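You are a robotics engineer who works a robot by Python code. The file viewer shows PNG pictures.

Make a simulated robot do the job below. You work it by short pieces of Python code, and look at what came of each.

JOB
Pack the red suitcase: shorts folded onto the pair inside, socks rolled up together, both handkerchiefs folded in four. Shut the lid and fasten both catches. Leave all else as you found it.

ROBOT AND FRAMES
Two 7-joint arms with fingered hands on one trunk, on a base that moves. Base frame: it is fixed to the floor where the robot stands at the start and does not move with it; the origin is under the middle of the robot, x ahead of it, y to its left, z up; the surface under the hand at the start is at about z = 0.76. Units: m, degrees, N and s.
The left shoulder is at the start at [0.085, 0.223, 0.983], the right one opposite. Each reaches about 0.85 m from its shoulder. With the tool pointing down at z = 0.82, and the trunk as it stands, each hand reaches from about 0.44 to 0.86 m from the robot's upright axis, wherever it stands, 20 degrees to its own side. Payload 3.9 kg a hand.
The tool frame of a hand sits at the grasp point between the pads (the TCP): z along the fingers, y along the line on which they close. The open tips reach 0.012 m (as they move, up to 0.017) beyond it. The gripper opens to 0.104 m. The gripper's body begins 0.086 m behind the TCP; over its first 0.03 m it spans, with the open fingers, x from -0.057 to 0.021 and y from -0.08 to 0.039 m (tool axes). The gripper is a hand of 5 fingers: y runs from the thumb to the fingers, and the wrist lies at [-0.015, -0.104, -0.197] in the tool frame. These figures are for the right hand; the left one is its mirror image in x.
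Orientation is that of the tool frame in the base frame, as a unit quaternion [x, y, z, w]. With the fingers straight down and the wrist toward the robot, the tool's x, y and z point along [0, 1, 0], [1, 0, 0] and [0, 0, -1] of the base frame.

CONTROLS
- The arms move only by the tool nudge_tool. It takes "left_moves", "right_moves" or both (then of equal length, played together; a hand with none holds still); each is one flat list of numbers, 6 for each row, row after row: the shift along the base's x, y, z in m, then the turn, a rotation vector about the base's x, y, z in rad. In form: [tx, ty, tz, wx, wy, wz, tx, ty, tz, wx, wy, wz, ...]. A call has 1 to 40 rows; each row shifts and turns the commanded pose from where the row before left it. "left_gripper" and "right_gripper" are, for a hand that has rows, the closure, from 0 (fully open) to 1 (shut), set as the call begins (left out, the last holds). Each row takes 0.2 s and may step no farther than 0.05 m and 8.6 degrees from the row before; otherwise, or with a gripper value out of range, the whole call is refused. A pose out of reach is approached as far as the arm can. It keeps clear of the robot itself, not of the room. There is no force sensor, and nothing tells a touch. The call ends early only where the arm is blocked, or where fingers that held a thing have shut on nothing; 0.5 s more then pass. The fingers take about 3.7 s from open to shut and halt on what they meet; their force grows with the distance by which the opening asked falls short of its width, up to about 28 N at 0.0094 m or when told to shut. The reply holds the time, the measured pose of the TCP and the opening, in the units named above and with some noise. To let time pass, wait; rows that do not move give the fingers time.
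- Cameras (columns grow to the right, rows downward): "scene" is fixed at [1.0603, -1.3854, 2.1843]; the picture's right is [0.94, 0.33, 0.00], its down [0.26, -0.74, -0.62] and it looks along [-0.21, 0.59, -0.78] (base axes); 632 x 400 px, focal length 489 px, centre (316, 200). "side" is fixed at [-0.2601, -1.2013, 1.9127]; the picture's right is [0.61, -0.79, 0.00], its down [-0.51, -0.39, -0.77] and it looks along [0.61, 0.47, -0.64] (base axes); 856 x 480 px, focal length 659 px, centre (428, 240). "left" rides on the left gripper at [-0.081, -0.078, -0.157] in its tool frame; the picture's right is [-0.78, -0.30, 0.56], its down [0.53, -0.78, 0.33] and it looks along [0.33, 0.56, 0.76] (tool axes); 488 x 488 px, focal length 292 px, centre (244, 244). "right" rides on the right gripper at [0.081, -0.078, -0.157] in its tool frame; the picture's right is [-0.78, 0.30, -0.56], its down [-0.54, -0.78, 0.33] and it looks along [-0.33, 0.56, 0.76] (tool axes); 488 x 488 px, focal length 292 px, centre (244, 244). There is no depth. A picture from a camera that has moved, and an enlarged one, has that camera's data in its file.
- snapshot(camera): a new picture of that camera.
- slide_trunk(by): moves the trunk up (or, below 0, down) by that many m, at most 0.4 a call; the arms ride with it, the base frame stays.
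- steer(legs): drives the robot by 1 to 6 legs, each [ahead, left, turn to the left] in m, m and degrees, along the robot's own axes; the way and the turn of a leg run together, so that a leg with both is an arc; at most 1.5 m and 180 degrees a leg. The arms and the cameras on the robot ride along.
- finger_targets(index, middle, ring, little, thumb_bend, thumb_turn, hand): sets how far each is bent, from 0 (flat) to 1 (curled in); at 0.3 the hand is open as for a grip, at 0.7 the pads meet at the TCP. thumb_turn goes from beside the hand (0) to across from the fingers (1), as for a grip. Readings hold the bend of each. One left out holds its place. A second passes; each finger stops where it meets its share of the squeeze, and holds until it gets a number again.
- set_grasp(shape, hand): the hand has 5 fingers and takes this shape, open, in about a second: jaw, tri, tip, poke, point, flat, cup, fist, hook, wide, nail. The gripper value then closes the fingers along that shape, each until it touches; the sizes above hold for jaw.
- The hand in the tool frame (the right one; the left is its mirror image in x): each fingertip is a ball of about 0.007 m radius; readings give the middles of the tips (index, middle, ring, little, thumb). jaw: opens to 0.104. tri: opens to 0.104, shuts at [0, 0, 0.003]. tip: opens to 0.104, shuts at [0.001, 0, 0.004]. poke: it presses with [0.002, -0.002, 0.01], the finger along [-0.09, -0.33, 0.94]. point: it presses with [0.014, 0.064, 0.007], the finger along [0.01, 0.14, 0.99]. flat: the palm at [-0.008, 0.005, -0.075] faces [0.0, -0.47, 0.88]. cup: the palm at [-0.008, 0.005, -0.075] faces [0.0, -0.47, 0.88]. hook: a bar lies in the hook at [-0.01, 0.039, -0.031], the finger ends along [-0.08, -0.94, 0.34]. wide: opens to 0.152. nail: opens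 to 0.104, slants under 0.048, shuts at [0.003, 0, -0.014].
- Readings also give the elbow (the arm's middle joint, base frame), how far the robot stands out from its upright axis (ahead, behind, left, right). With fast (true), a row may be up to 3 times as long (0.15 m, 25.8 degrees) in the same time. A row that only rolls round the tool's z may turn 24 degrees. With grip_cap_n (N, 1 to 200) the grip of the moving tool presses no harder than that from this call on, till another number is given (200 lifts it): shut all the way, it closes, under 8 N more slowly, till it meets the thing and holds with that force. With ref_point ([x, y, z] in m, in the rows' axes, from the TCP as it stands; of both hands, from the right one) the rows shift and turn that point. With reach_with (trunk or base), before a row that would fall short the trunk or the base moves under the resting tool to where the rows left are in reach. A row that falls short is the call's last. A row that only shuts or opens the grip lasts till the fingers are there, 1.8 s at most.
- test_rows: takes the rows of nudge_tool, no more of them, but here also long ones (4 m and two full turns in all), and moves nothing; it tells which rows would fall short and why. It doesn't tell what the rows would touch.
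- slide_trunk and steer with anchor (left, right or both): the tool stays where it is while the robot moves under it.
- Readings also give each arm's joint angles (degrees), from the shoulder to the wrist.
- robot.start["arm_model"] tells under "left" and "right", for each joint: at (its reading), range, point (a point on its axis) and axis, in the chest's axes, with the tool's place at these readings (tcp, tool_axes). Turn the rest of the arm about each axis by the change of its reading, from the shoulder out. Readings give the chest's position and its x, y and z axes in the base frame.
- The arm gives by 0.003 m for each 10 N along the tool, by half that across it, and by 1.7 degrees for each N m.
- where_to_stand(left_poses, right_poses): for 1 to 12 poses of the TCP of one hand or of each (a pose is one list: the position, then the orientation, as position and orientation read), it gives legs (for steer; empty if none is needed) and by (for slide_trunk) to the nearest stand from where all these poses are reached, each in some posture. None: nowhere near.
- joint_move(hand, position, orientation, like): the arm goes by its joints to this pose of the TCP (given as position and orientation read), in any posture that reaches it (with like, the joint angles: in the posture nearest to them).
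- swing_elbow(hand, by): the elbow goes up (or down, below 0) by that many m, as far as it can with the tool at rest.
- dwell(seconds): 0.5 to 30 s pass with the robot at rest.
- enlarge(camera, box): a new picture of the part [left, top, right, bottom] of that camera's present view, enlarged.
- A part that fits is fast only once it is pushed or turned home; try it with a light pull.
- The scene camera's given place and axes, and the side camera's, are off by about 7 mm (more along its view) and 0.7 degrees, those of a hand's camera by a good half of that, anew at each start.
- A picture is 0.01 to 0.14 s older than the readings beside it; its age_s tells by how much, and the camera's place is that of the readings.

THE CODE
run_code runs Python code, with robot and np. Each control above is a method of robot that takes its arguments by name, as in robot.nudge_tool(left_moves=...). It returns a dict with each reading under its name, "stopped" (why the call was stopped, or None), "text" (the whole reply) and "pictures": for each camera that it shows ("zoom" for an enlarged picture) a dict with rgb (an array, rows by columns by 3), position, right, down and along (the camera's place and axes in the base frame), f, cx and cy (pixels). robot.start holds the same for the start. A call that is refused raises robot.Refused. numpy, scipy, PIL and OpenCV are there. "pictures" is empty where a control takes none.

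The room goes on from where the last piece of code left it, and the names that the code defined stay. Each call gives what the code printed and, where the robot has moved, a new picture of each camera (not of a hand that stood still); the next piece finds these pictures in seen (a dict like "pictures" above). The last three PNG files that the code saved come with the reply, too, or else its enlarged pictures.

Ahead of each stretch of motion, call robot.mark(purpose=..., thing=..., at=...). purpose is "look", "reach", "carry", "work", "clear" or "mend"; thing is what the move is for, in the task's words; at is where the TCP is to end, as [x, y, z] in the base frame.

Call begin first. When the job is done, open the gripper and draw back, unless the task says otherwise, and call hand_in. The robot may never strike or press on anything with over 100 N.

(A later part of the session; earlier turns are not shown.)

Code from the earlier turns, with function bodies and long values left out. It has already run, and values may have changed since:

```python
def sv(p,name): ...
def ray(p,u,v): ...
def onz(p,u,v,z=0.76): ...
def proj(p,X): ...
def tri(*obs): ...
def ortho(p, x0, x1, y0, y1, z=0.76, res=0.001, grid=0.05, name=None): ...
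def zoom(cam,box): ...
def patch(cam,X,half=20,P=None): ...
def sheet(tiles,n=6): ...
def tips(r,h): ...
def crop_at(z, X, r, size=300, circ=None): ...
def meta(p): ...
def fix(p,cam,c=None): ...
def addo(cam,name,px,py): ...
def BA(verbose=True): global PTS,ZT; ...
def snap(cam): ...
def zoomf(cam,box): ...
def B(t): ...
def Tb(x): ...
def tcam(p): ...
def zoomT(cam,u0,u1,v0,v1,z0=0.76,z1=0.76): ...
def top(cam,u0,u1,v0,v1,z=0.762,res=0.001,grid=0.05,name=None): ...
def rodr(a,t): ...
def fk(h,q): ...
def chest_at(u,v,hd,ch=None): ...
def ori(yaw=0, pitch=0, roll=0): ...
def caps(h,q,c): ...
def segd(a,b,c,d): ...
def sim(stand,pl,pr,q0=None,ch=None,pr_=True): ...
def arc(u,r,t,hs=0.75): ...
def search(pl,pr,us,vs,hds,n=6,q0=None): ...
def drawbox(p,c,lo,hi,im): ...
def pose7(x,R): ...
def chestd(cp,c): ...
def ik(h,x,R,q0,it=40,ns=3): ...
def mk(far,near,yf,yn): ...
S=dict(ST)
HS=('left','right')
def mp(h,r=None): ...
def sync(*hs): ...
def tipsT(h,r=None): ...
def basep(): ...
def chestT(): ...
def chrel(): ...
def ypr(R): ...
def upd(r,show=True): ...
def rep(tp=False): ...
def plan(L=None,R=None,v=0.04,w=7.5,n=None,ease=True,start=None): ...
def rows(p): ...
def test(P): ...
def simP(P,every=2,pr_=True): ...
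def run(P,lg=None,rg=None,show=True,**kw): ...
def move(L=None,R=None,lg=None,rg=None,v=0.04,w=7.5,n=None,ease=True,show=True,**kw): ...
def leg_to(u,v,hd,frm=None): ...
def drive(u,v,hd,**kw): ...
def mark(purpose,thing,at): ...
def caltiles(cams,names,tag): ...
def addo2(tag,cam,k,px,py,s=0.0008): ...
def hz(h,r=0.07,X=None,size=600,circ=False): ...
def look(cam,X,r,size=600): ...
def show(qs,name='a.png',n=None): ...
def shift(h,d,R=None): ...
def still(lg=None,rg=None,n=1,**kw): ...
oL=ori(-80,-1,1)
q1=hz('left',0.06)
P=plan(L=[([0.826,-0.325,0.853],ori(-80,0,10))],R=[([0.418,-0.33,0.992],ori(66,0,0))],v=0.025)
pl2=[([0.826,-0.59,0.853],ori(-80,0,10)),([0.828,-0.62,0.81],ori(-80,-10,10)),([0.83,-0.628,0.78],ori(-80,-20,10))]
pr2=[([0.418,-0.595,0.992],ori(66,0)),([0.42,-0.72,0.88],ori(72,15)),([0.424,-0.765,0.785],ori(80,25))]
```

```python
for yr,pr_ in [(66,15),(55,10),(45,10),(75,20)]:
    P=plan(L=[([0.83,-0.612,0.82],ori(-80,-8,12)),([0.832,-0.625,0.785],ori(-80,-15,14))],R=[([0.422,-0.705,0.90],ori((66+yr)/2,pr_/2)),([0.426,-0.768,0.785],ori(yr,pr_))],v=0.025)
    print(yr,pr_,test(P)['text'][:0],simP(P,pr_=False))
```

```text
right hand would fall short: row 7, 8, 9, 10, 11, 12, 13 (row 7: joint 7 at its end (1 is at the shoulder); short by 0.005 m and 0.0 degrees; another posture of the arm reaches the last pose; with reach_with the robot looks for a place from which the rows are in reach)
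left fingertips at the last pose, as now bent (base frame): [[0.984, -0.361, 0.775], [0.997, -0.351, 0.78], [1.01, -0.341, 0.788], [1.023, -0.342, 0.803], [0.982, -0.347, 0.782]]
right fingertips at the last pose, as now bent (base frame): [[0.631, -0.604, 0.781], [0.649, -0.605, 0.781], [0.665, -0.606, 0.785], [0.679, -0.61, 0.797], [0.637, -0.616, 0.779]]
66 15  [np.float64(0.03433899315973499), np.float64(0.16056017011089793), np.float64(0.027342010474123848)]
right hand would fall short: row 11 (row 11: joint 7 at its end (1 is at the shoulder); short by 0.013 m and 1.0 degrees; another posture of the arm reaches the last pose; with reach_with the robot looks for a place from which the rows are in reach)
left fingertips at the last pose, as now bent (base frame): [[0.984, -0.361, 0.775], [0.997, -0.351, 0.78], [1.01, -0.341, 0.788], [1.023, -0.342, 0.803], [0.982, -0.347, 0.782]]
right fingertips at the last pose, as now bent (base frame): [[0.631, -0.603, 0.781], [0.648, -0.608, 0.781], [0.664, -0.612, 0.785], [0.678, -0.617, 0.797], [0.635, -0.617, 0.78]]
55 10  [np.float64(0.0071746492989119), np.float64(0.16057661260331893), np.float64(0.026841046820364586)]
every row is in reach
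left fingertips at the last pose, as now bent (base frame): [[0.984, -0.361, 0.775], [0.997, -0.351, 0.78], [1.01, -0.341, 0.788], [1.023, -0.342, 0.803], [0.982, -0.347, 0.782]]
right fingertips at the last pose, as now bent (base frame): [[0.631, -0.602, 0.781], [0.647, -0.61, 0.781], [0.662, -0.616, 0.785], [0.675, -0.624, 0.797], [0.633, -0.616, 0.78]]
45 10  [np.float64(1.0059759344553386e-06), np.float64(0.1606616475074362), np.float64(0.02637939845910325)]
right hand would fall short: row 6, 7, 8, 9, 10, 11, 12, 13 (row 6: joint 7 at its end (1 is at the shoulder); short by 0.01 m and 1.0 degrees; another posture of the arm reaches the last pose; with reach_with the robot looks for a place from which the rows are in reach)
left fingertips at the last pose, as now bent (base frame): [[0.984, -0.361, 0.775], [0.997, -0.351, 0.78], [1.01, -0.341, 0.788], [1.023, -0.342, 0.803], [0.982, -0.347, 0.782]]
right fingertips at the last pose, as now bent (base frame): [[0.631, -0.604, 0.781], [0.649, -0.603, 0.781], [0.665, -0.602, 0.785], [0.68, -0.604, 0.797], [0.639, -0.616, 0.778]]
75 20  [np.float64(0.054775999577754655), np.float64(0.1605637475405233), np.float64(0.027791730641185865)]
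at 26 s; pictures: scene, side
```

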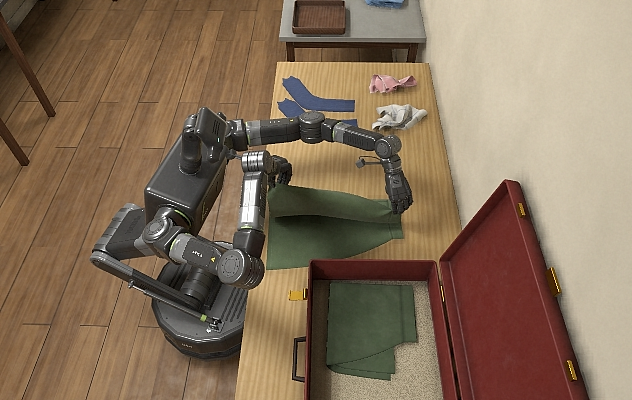

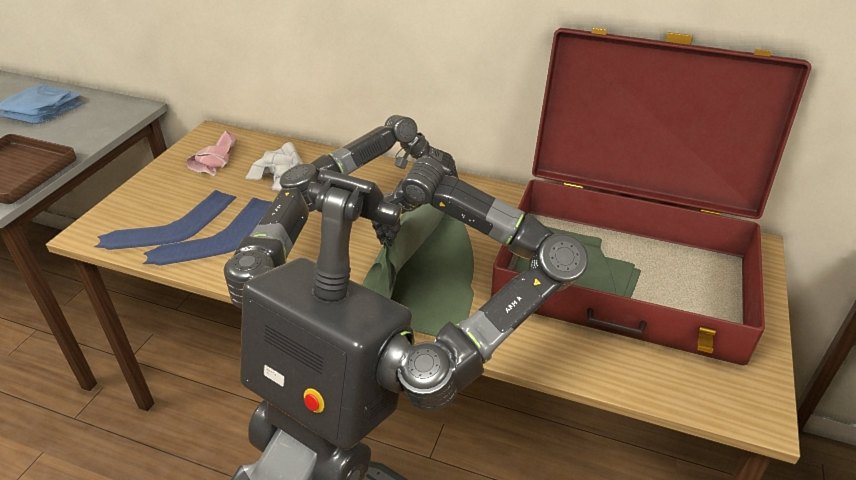

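```python
P=plan(L=[([0.831,-0.612,0.82],ori(-80,-8,12)),([0.833,-0.626,0.785],ori(-80,-15,14))],R=[([0.422,-0.705,0.90],ori(55,5)),([0.426,-0.768,0.785],ori(47,10))],v=0.025)
test(P);run(P)
show([hz('left',0.1),hz('right',0.1)])
top('scene',0.3,0.95,-0.85,-0.3,name='b.png',res=0.0008)
```

```text
every row is in reach
left fingertips at the last pose, as now bent (base frame): [[0.985, -0.362, 0.775], [0.998, -0.352, 0.78], [1.011, -0.342, 0.788], [1.024, -0.343, 0.803], [0.983, -0.347, 0.782]]
right fingertips at the last pose, as now bent (base frame): [[0.631, -0.602, 0.781], [0.647, -0.61, 0.781], [0.662, -0.615, 0.785], [0.675, -0.623, 0.797], [0.633, -0.616, 0.78]]
t=28.6 base [  0.07   -0.575 -14.2  ] trunk [-0.118, 0.274]
  left [ 0.8323 -0.6274  0.7874] [-79.7 -14.8  13.8] err [-0.7 -1.4  2.4] w 0.0 q [105  11 -81  34  90 -70 -50] bend [0.62, 0.65, 0.69, 0.69, 0.7, 1.0]
  right [ 0.4249 -0.7692  0.7846] [47.5 10.  -0.4] err [-1.1 -1.2 -0.4] w 0.0 q [  86   65  -74  140 -108   49 -164] bend [0.71, 0.72, 0.71, 0.72, 0.64, 1.0]
at 29 s; pictures: scene, right, left, side, a.png, b.png
```

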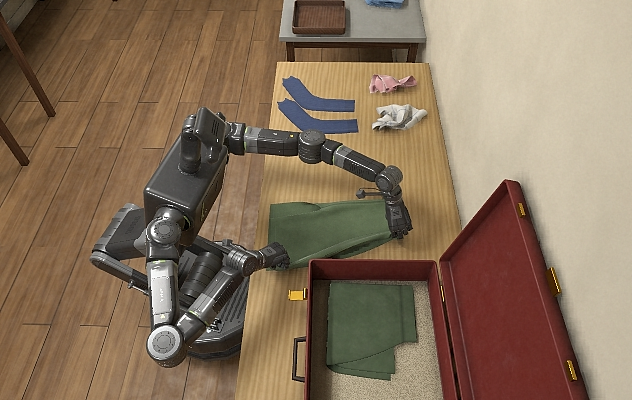

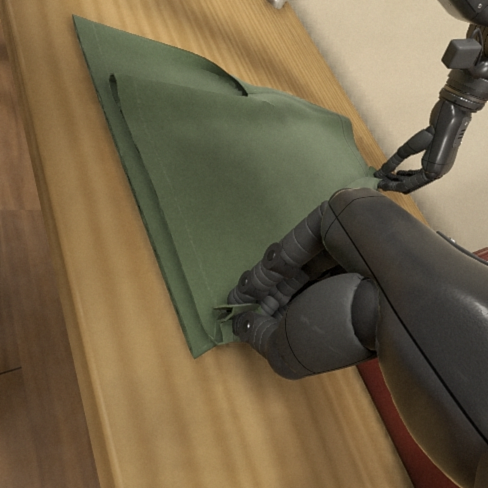

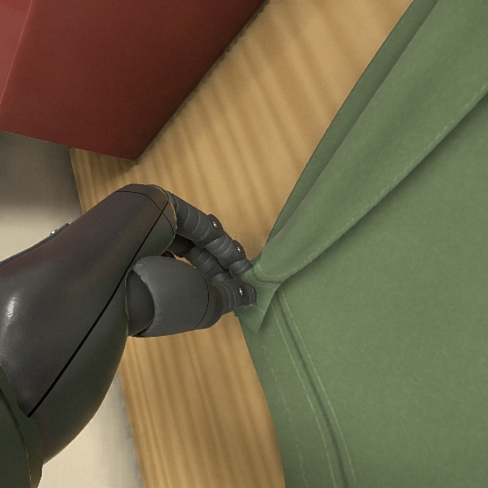

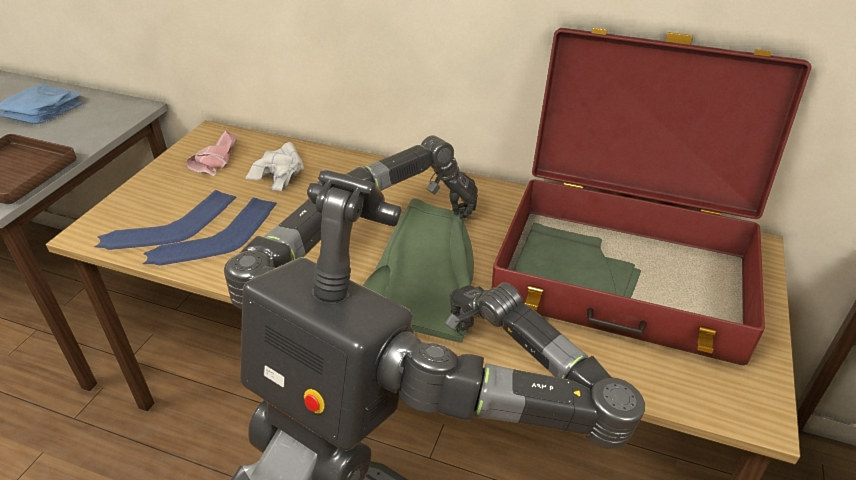

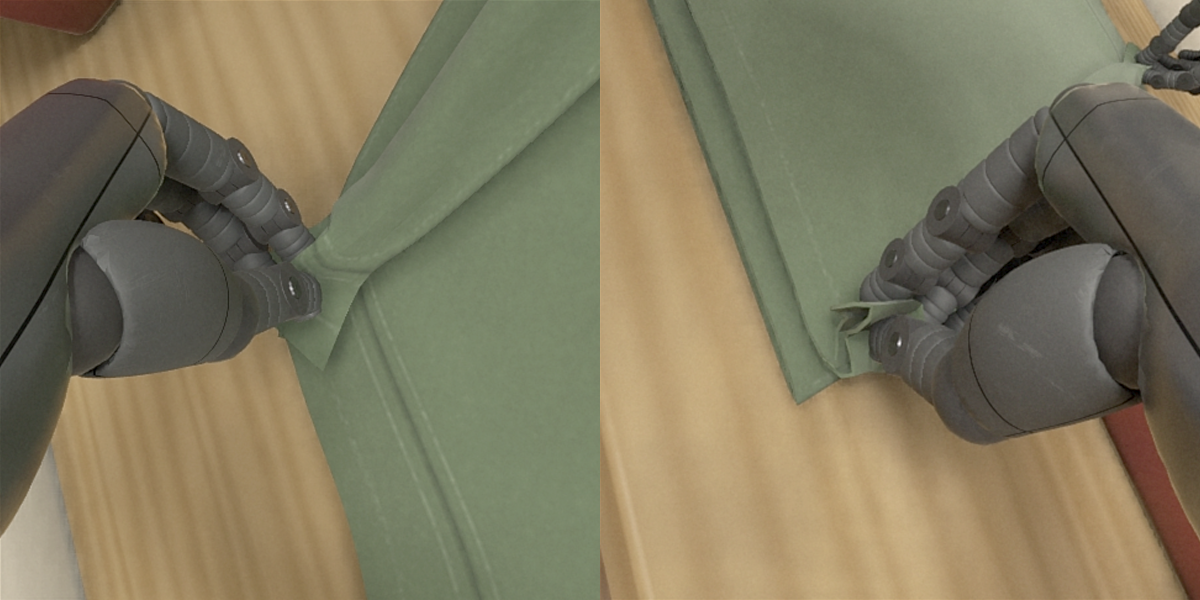

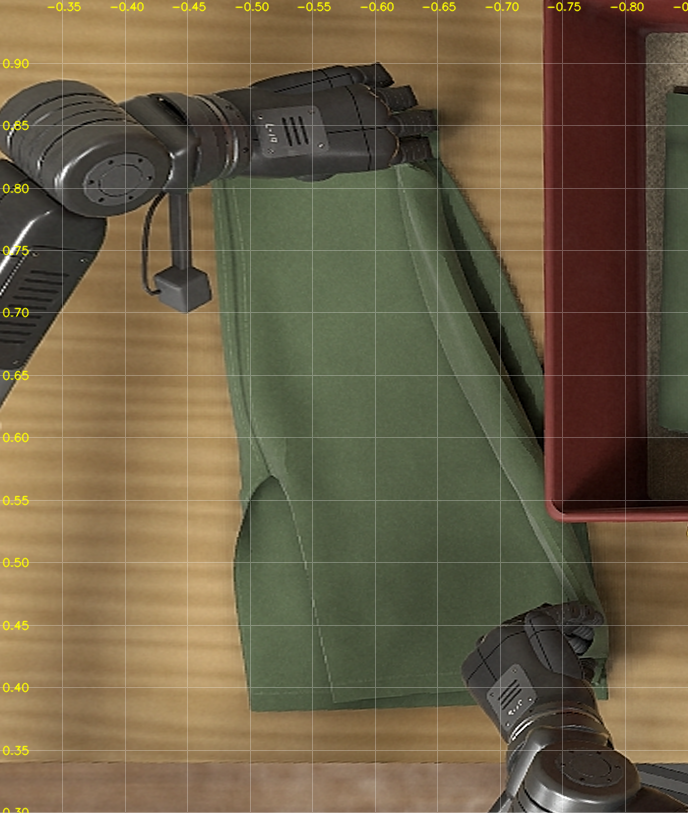

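```python
mark('mend','shorts',[0.833,-0.622,0.785])
P=plan(L=[([0.829,-0.55,0.86],ori(-80,-5,12)),([0.827,-0.44,0.925],ori(-80,0,12))],R=[([0.424,-0.65,0.93],ori(50,5)),([0.422,-0.44,1.045],ori(55,0))],v=0.03)
r=test(P);print(simP(P,pr_=False))
if r['text'].startswith('every'):
    run(P)
    show([hz('left',0.1),hz('right',0.1)])
    top('scene',0.3,0.95,-0.85,-0.2,name='b.png',res=0.0008)
```

```text
every row is in reach
left fingertips at the last pose, as now bent (base frame): [[0.924, -0.188, 0.92], [0.937, -0.177, 0.923], [0.949, -0.165, 0.93], [0.961, -0.162, 0.946], [0.921, -0.173, 0.923]]
right fingertips at the last pose, as now bent (base frame): [[0.528, -0.292, 1.041], [0.546, -0.296, 1.04], [0.56, -0.3, 1.044], [0.576, -0.303, 1.056], [0.533, -0.306, 1.042]]
[np.float64(2.0192630752786123e-06), np.float64(0.06608004610975976), np.float64(-0.001574675387725294)]
t=32.6 base [  0.07   -0.575 -14.2  ] trunk [-0.118, 0.274]
  left [ 0.8268 -0.4395  0.9254] [-80.   -0.2  11.9] err [-0.2  0.5  0.4] w 0.0 q [112  40 -72  50 104 -81 -58] bend [0.62, 0.65, 0.69, 0.69, 0.7, 1.0]
  right [ 0.4228 -0.4395  1.0442] [55.  -0.2  0.1] err [ 0.8  0.5 -0.8] w 0.0 q [ 140   -5  -71   92  -77   72 -141] bend [0.71, 0.72, 0.73, 0.72, 0.64, 1.0]
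at 33 s; pictures: scene, right, left, side, a.png, b.png
```

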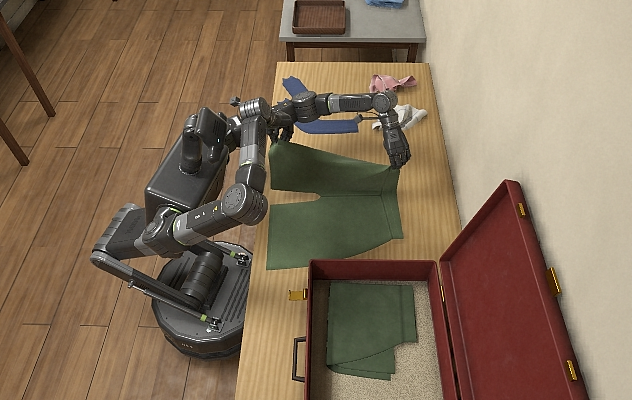

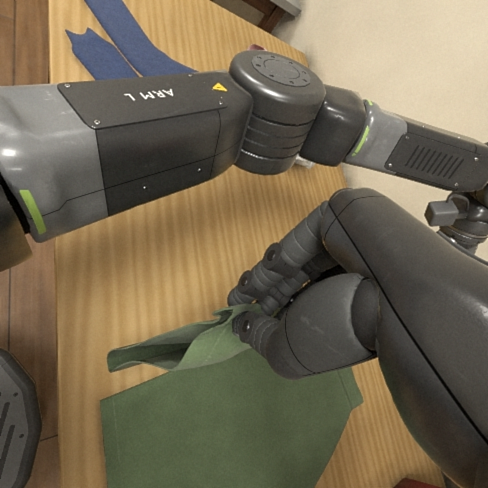

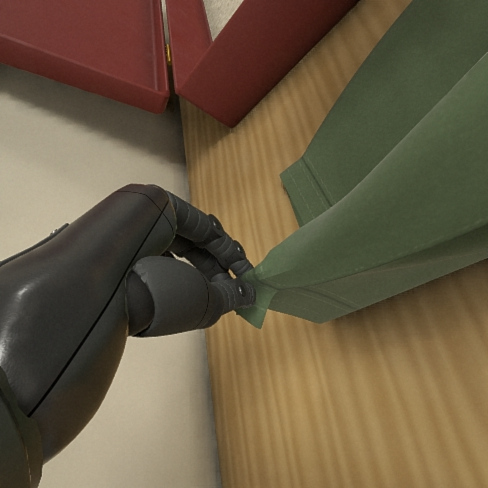

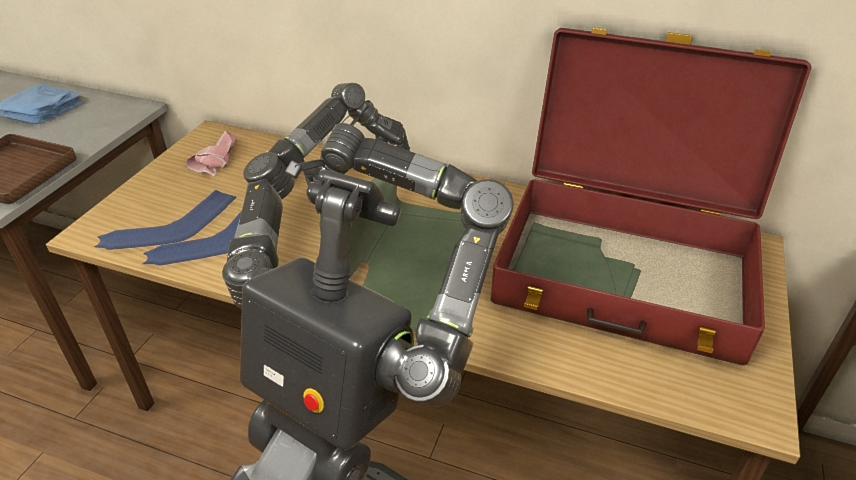

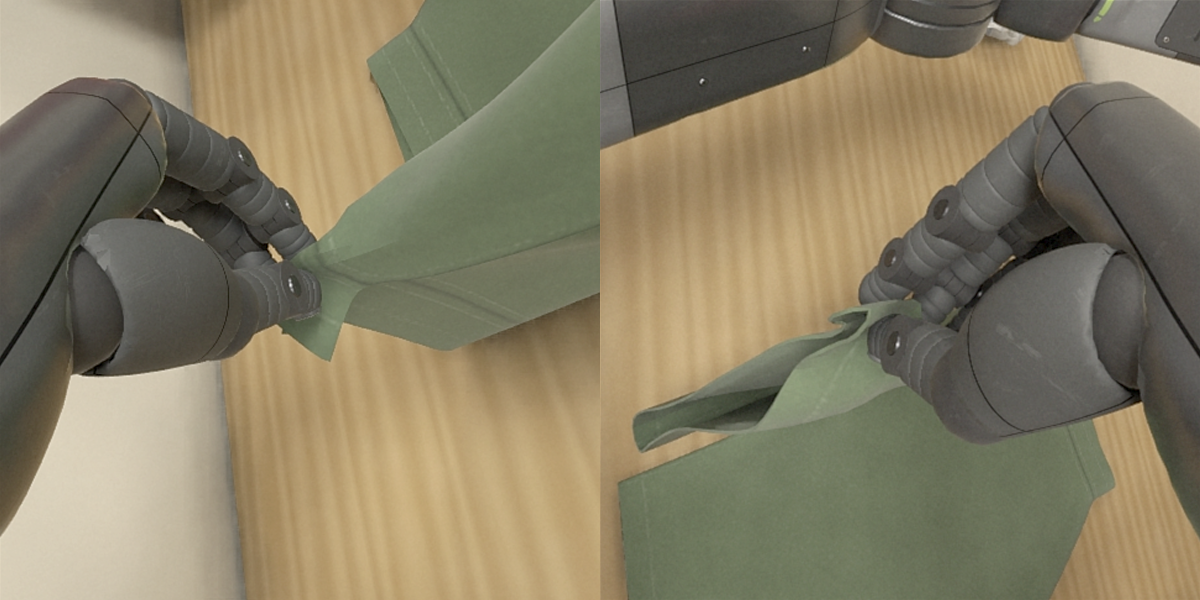

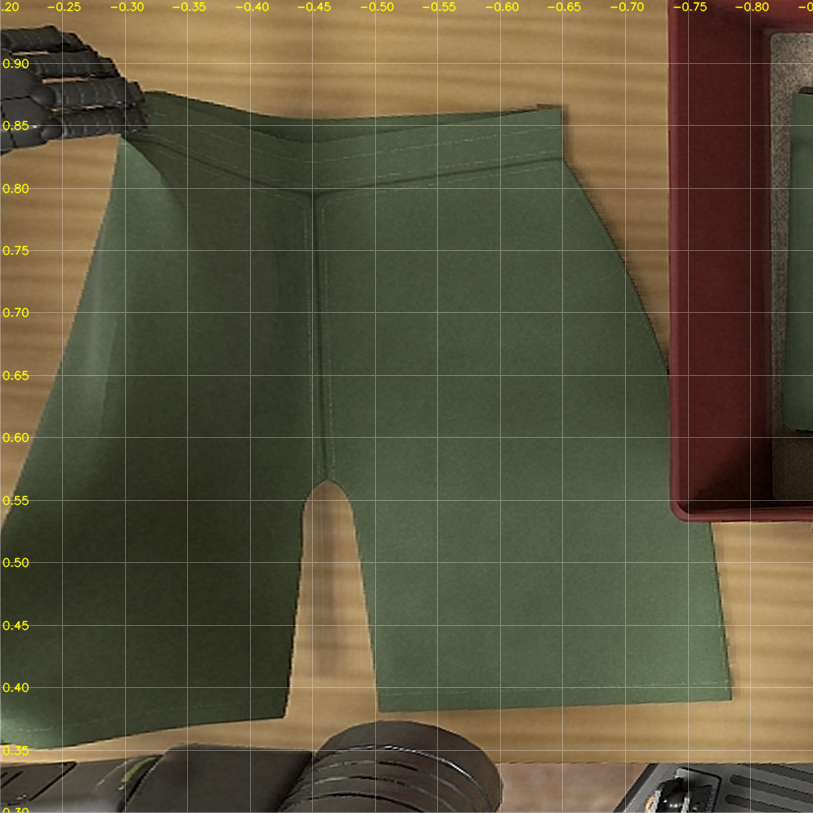

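```python
mark('work','shorts',[0.833,-0.622,0.785])
P=plan(L=[([0.828,-0.475,0.915],ori(-80,0,12)),([0.831,-0.55,0.848],ori(-80,-8,12)),([0.833,-0.622,0.786],ori(-80,-15,14))],R=[([0.423,-0.497,1.036],ori(54,0)),([0.425,-0.632,0.908],ori(50,5)),([0.426,-0.768,0.785],ori(47,10))],v=0.027)
r=test(P)
if r['text'].startswith('every'):
    run(P)
    show([hz('left',0.1),hz('right',0.1)])
    top('scene',0.3,0.95,-0.85,-0.3,name='b.png',res=0.0008)
```

```text
every row is in reach
left fingertips at the last pose, as now bent (base frame): [[0.984, -0.358, 0.776], [0.997, -0.348, 0.781], [1.01, -0.338, 0.79], [1.023, -0.339, 0.804], [0.983, -0.345, 0.783]]
right fingertips at the last pose, as now bent (base frame): [[0.631, -0.602, 0.781], [0.647, -0.61, 0.781], [0.66, -0.619, 0.785], [0.675, -0.623, 0.797], [0.634, -0.617, 0.78]]
t=37.1 base [  0.07   -0.575 -14.2  ] trunk [-0.118, 0.274]
  left [ 0.8318 -0.6241  0.7858] [-79.9 -15.1  14.1] err [-1.2 -2.1 -0.2] w 0.0 q [104  12 -80  35  89 -70 -50] bend [0.62, 0.65, 0.69, 0.69, 0.7, 1.0]
  right [ 0.4255 -0.7689  0.7845] [47.3 10.1 -0.1] err [-0.5 -0.9 -0.5] w 0.0 q [ 104   66  -94  140 -109   42 -161] bend [0.71, 0.72, 0.72, 0.72, 0.64, 1.0]
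at 38 s; pictures: scene, right, left, side, a.png, b.png
```

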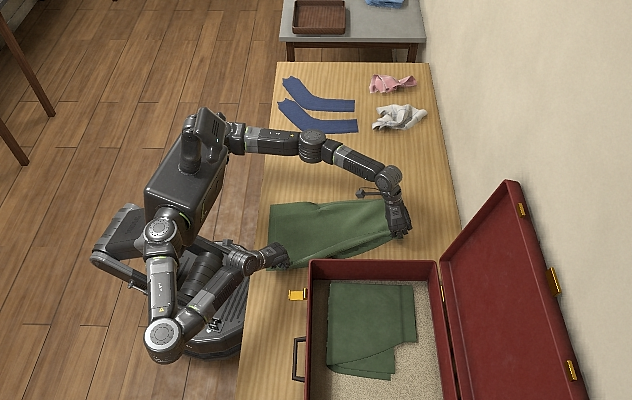

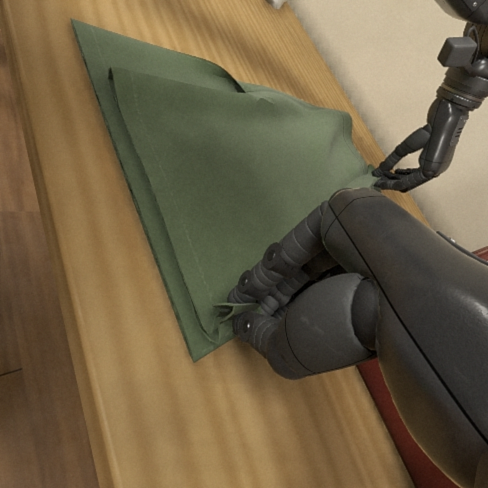

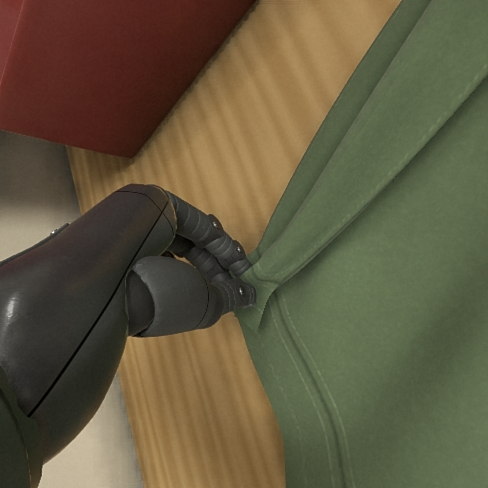

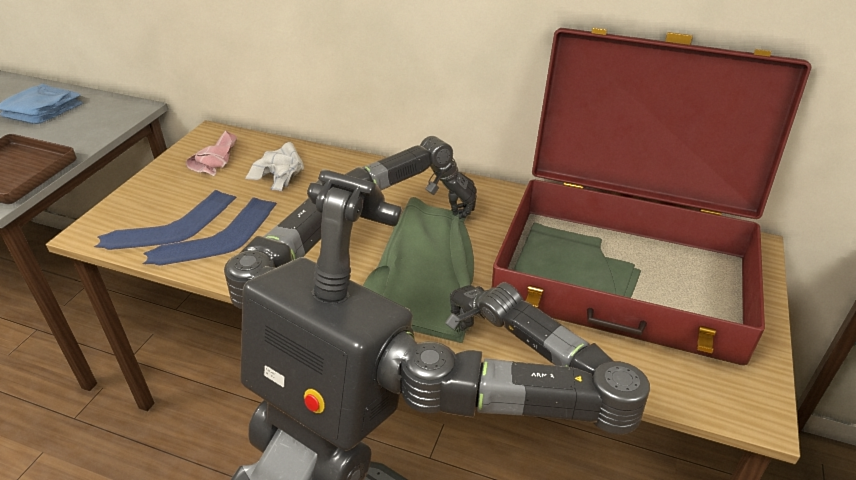

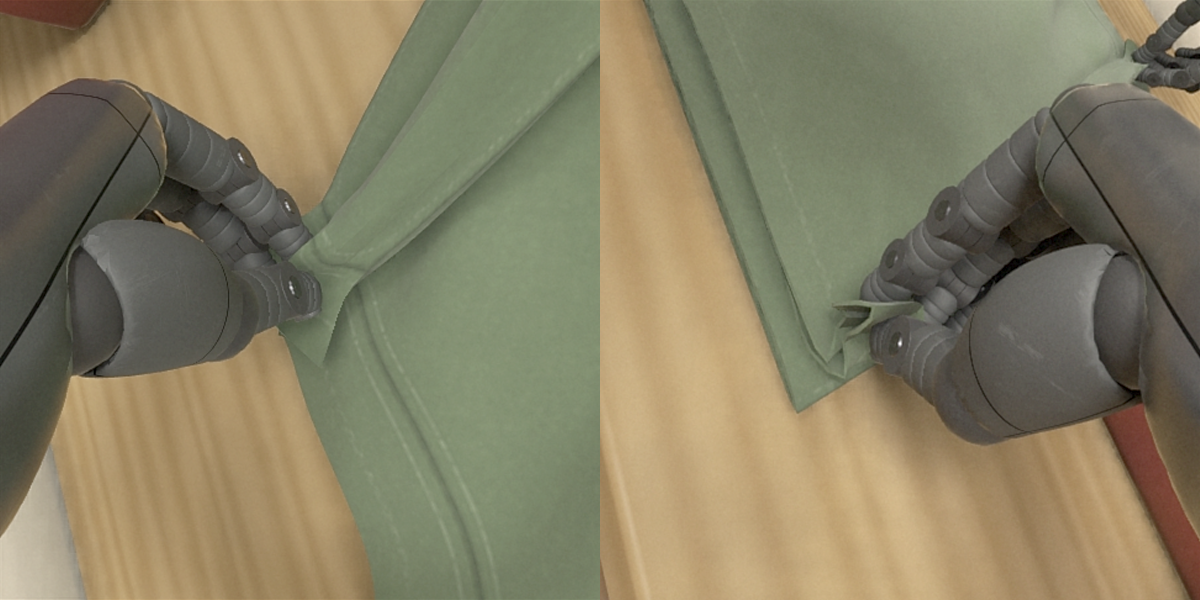

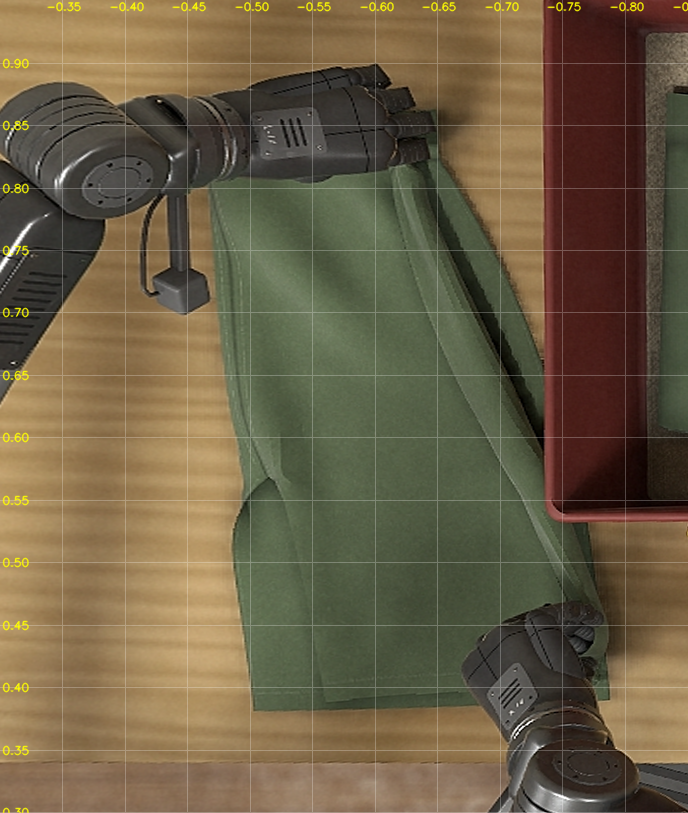

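```python
mark('mend','shorts',[0.832,-0.587,0.785])
P=plan(L=[([0.829,-0.55,0.855],ori(-80,-5,12)),([0.827,-0.45,0.92],ori(-80,0,12))],R=[([0.424,-0.64,0.925],ori(52,5)),([0.422,-0.452,1.04],ori(58,0))],v=0.035)
P2=plan(L=[([0.829,-0.518,0.852],ori(-80,-8,12)),([0.831,-0.586,0.786],ori(-80,-15,14))],R=[([0.423,-0.582,0.912],ori(56,5)),([0.424,-0.712,0.785],ori(54,10))],v=0.028,start={h:P[h][-1] for h in HS})
P={h:P[h]+P2[h][1:] for h in HS}
r=test(P)
if r['text'].startswith('every'):
    run(P)
    show([hz('left',0.1),hz('right',0.1)])
    top('scene',0.3,0.95,-0.85,-0.3,name='b.png',res=0.0008)
```

```text
every row is in reach
left fingertips at the last pose, as now bent (base frame): [[0.971, -0.325, 0.776], [0.984, -0.315, 0.781], [0.997, -0.305, 0.789], [1.01, -0.306, 0.804], [0.969, -0.312, 0.783]]
right fingertips at the last pose, as now bent (base frame): [[0.611, -0.55, 0.781], [0.629, -0.555, 0.781], [0.643, -0.56, 0.785], [0.659, -0.565, 0.797], [0.617, -0.564, 0.78]]
t=44.6 base [  0.07   -0.575 -14.2  ] trunk [-0.118, 0.274]
  left [ 0.8302 -0.5866  0.7853] [-79.8 -14.8  14.3] err [-0.8 -0.6 -0.7] w 0.0 q [104  20 -81  45  89 -70 -48] bend [0.62, 0.65, 0.69, 0.69, 0.7, 1.0]
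  right [ 0.4235 -0.7127  0.7855] [54.3 10.  -0.1] err [-0.5 -0.7  0.5] w 0.0 q [ 114   54 -104  140 -113   38 -152] bend [0.71, 0.72, 0.72, 0.72, 0.64, 1.0]
at 45 s; pictures: scene, right, left, side, a.png, b.png
```

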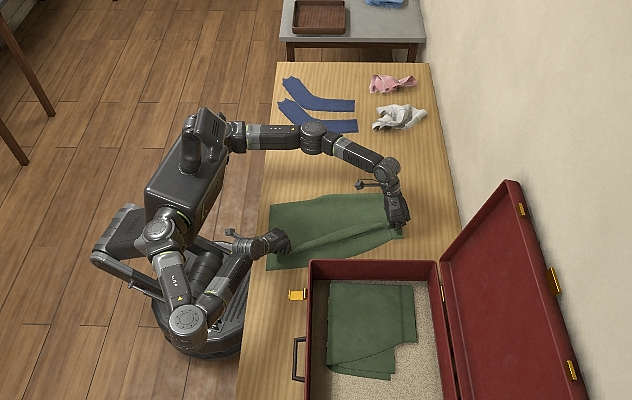

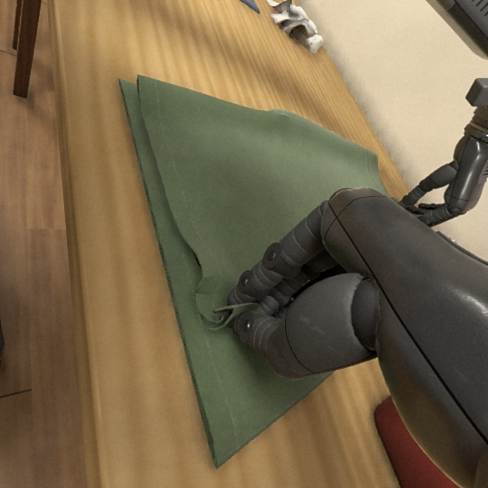

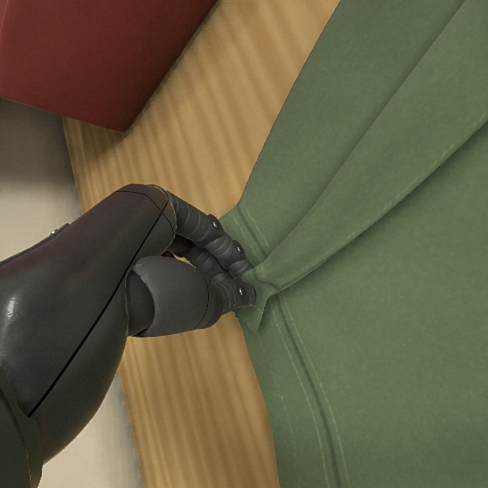

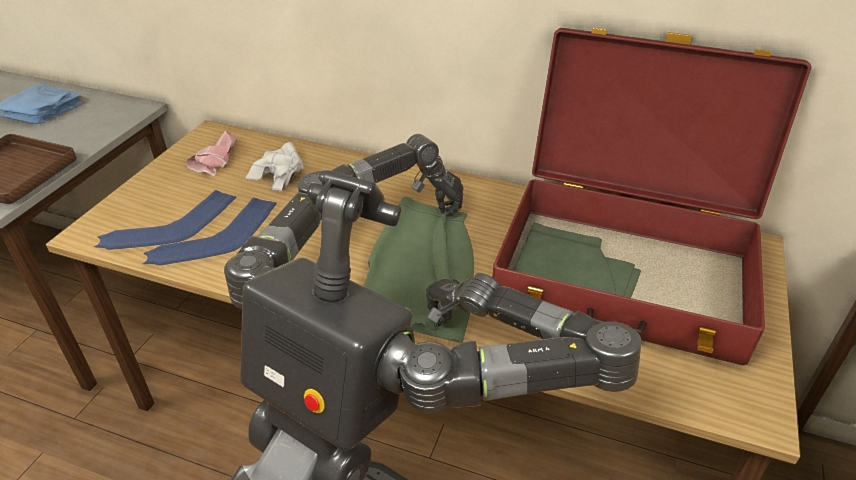

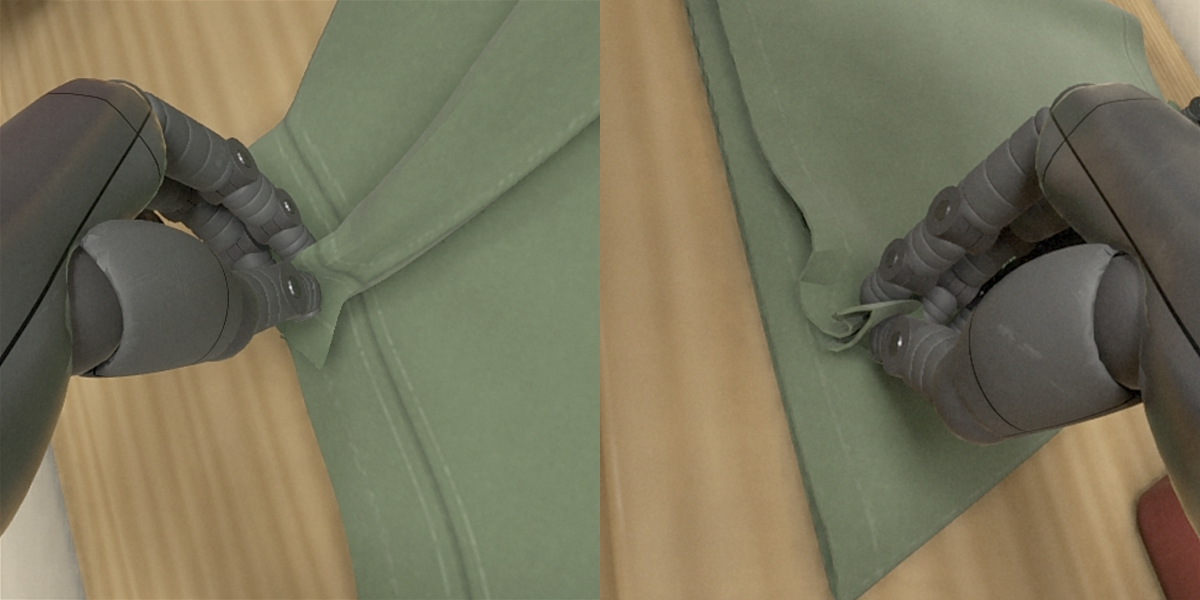

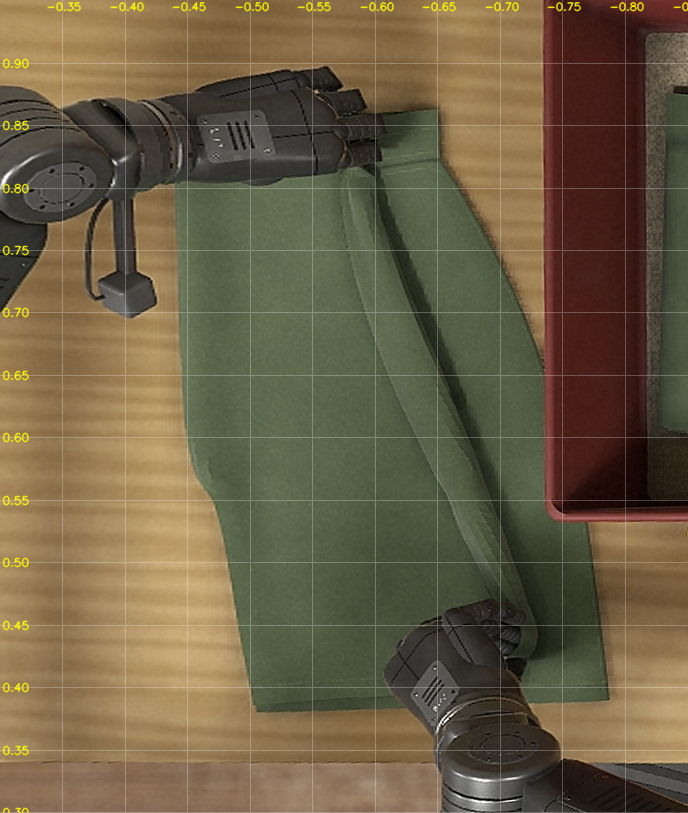

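```python
mark('work','shorts',[0.831,-0.66,0.785])
move(L=[shift('left',[0,-0.018,0.0],ori(-80,-5,10))],R=[shift('right',[0,-0.018,0.0],ori(54,5))],lg=0.68,rg=0.68,n=7);rep(True)
show([hz('left',0.1),hz('right',0.1)])
top('scene',0.3,0.95,-0.85,-0.3,name='b.png',res=0.0008)
```

```text
t=47.1 base [  0.07   -0.575 -14.2  ] trunk [-0.118, 0.274]
  left [ 0.8309 -0.6048  0.7857] [-80.2  -4.9  10. ] err [-0.1 -0.8 -0.3] w 0.0348 q [101  20 -75  43  94 -67 -51] bend [0.57, 0.57, 0.57, 0.58, 0.57, 1.0]
  right [ 0.423  -0.7298  0.7846] [54.2  5.1 -0.2] err [-1.   0.2 -0.4] w 0.0324 q [ 117   54 -105  138 -105   41 -158] bend [0.57, 0.57, 0.57, 0.57, 0.58, 1.0]
t=47.1 base [  0.07   -0.575 -14.2  ] trunk [-0.118, 0.274]
  left [ 0.8309 -0.6048  0.7857] [-80.2  -4.9  10. ] err [-0.1 -0.8 -0.3] w 0.0348 q [101  20 -75  43  94 -67 -51] bend [0.57, 0.57, 0.57, 0.58, 0.57, 1.0]
[[ 0.8292 -0.629   0.7785]
 [ 0.8465 -0.6264  0.7815]
 [ 0.8617 -0.6241  0.789 ]
 [ 0.8743 -0.6253  0.8024]
 [ 0.8268 -0.5801  0.7845]]
  right [ 0.423  -0.7298  0.7846] [54.2  5.1 -0.2] err [-1.   0.2 -0.4] w 0.0324 q [ 117   54 -105  138 -105   41 -158] bend [0.57, 0.57, 0.57, 0.57, 0.58, 1.0]
[[ 0.4315 -0.7071  0.7824]
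 [ 0.4458 -0.7163  0.7831]
 [ 0.4604 -0.726   0.7867]
 [ 0.4719 -0.7341  0.7989]
 [ 0.4089 -0.7503  0.779 ]]
at 47 s; pictures: scene, right, left, side, a.png, b.png
```

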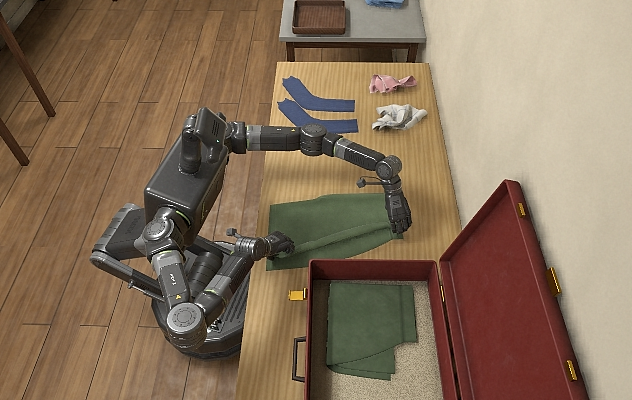

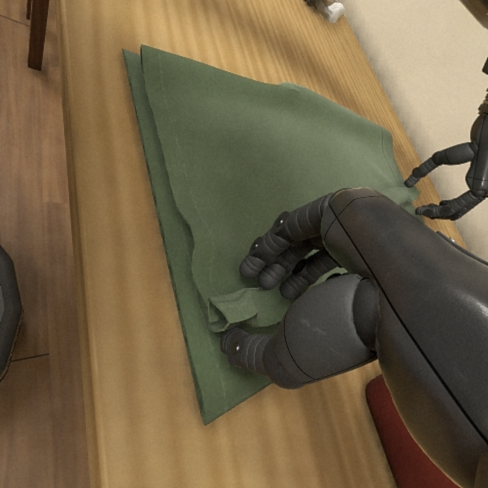

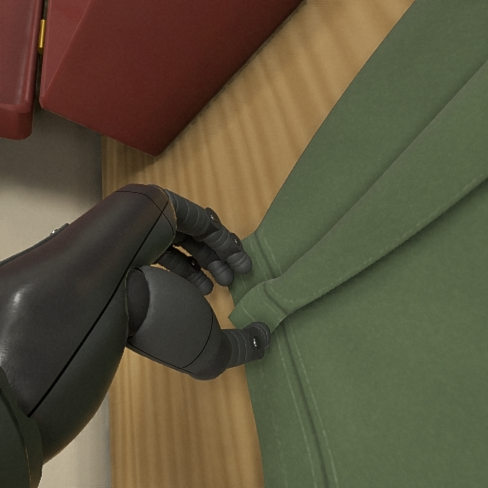

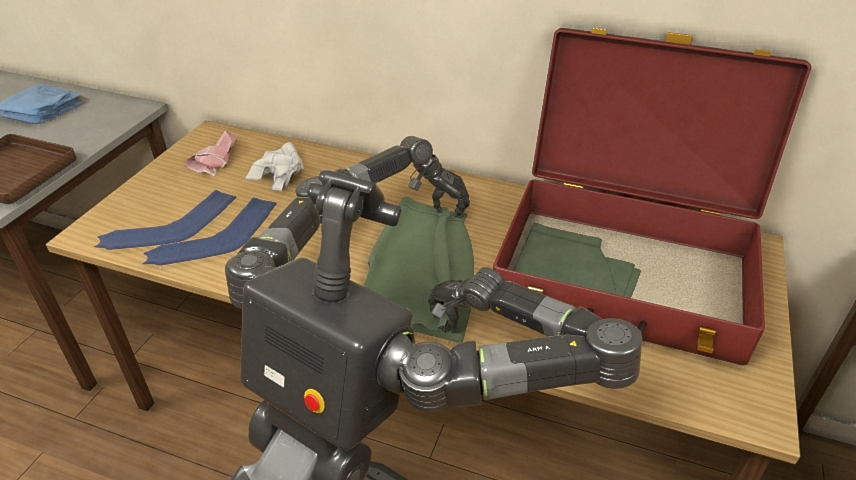

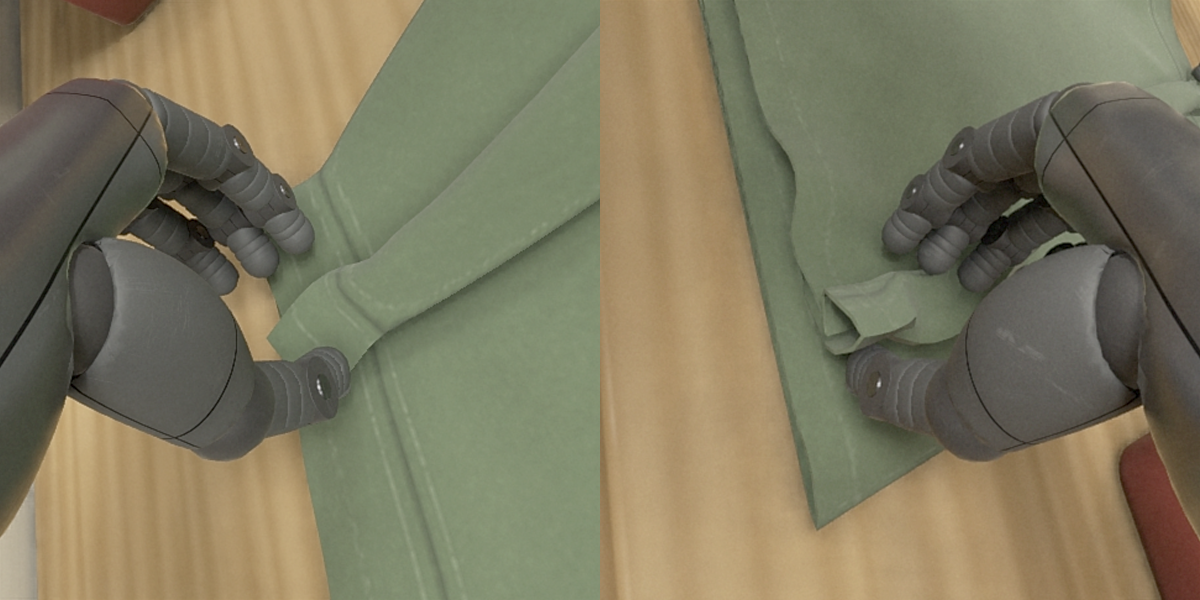

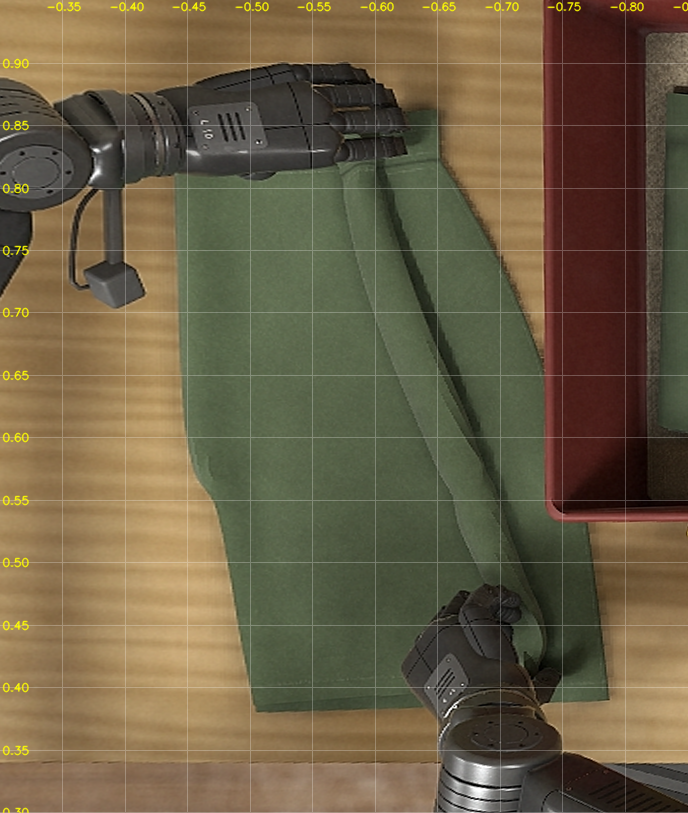

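```python
oL=ori(-80,6,6);oR=ori(54,-6,0)
P=plan(L=[([0.836,-0.588,0.785],ori(-80,2,8)),([0.836,-0.588,0.781],oL),([0.836,-0.63,0.781],oL),([0.836,-0.675,0.781],ori(-76,6,8))],
       R=[([0.420,-0.700,0.787],ori(54,0)),([0.420,-0.700,0.781],oR),([0.418,-0.755,0.781],ori(48,-6)),([0.416,-0.805,0.781],ori(42,-6))],v=0.015)
r=test(P)
if r['text'].startswith('every'):
    run(P);rep(True)
    show([hz('left',0.1),hz('right',0.1)])
    top('scene',0.3,0.95,-0.85,-0.3,name='b.png',res=0.0008)
```

```text
every row is in reach
left fingertips at the last pose, as now bent (base frame): [[1.008, -0.416, 0.778], [1.022, -0.407, 0.781], [1.036, -0.398, 0.787], [1.047, -0.392, 0.801], [0.988, -0.372, 0.775]]
right fingertips at the last pose, as now bent (base frame): [[0.645, -0.62, 0.774], [0.66, -0.628, 0.774], [0.675, -0.635, 0.778], [0.689, -0.641, 0.79], [0.626, -0.664, 0.78]]
t=49.8 base [  0.07   -0.575 -14.2  ] trunk [-0.118, 0.274]
  left [ 0.8354 -0.6763  0.7809] [-76.    5.7   8.2] err [-0.6 -1.3 -0.1] w 0.0342 q [ 98  15 -72  38  97 -58 -48] bend [0.57, 0.57, 0.57, 0.58, 0.57, 1.0]
  right [ 0.4148 -0.8049  0.7799] [42.3 -5.8 -0. ] err [-1.2  0.1 -1.1] w 0.0318 q [ 122   61 -108  137  -98   53 -158] bend [0.57, 0.57, 0.57, 0.57, 0.57, 1.0]
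t=49.8 base [  0.07   -0.575 -14.2  ] trunk [-0.118, 0.274]
  left [ 0.8354 -0.6763  0.7809] [-76.    5.7   8.2] err [-0.6 -1.3 -0.1] w 0.0342 q [ 98  15 -72  38  97 -58 -48] bend [0.57, 0.57, 0.57, 0.58, 0.57, 1.0]
[[ 0.8355 -0.7014  0.7783]
 [ 0.8526 -0.6971  0.7807]
 [ 0.8675 -0.6923  0.7876]
 [ 0.8799 -0.6901  0.801 ]
 [ 0.8295 -0.6526  0.7751]]
  right [ 0.4148 -0.8049  0.7799] [42.3 -5.8 -0. ] err [-1.2  0.1 -1.1] w 0.0318 q [ 122   61 -108  137  -98   53 -158] bend [0.57, 0.57, 0.57, 0.57, 0.57, 1.0]
[[ 0.4271 -0.785   0.7733]
 [ 0.4393 -0.7969  0.7738]
 [ 0.451  -0.8091  0.7779]
 [ 0.4634 -0.8177  0.789 ]
 [ 0.3966 -0.8212  0.779 ]]
at 50 s; pictures: scene, right, left, side, a.png, b.png
```

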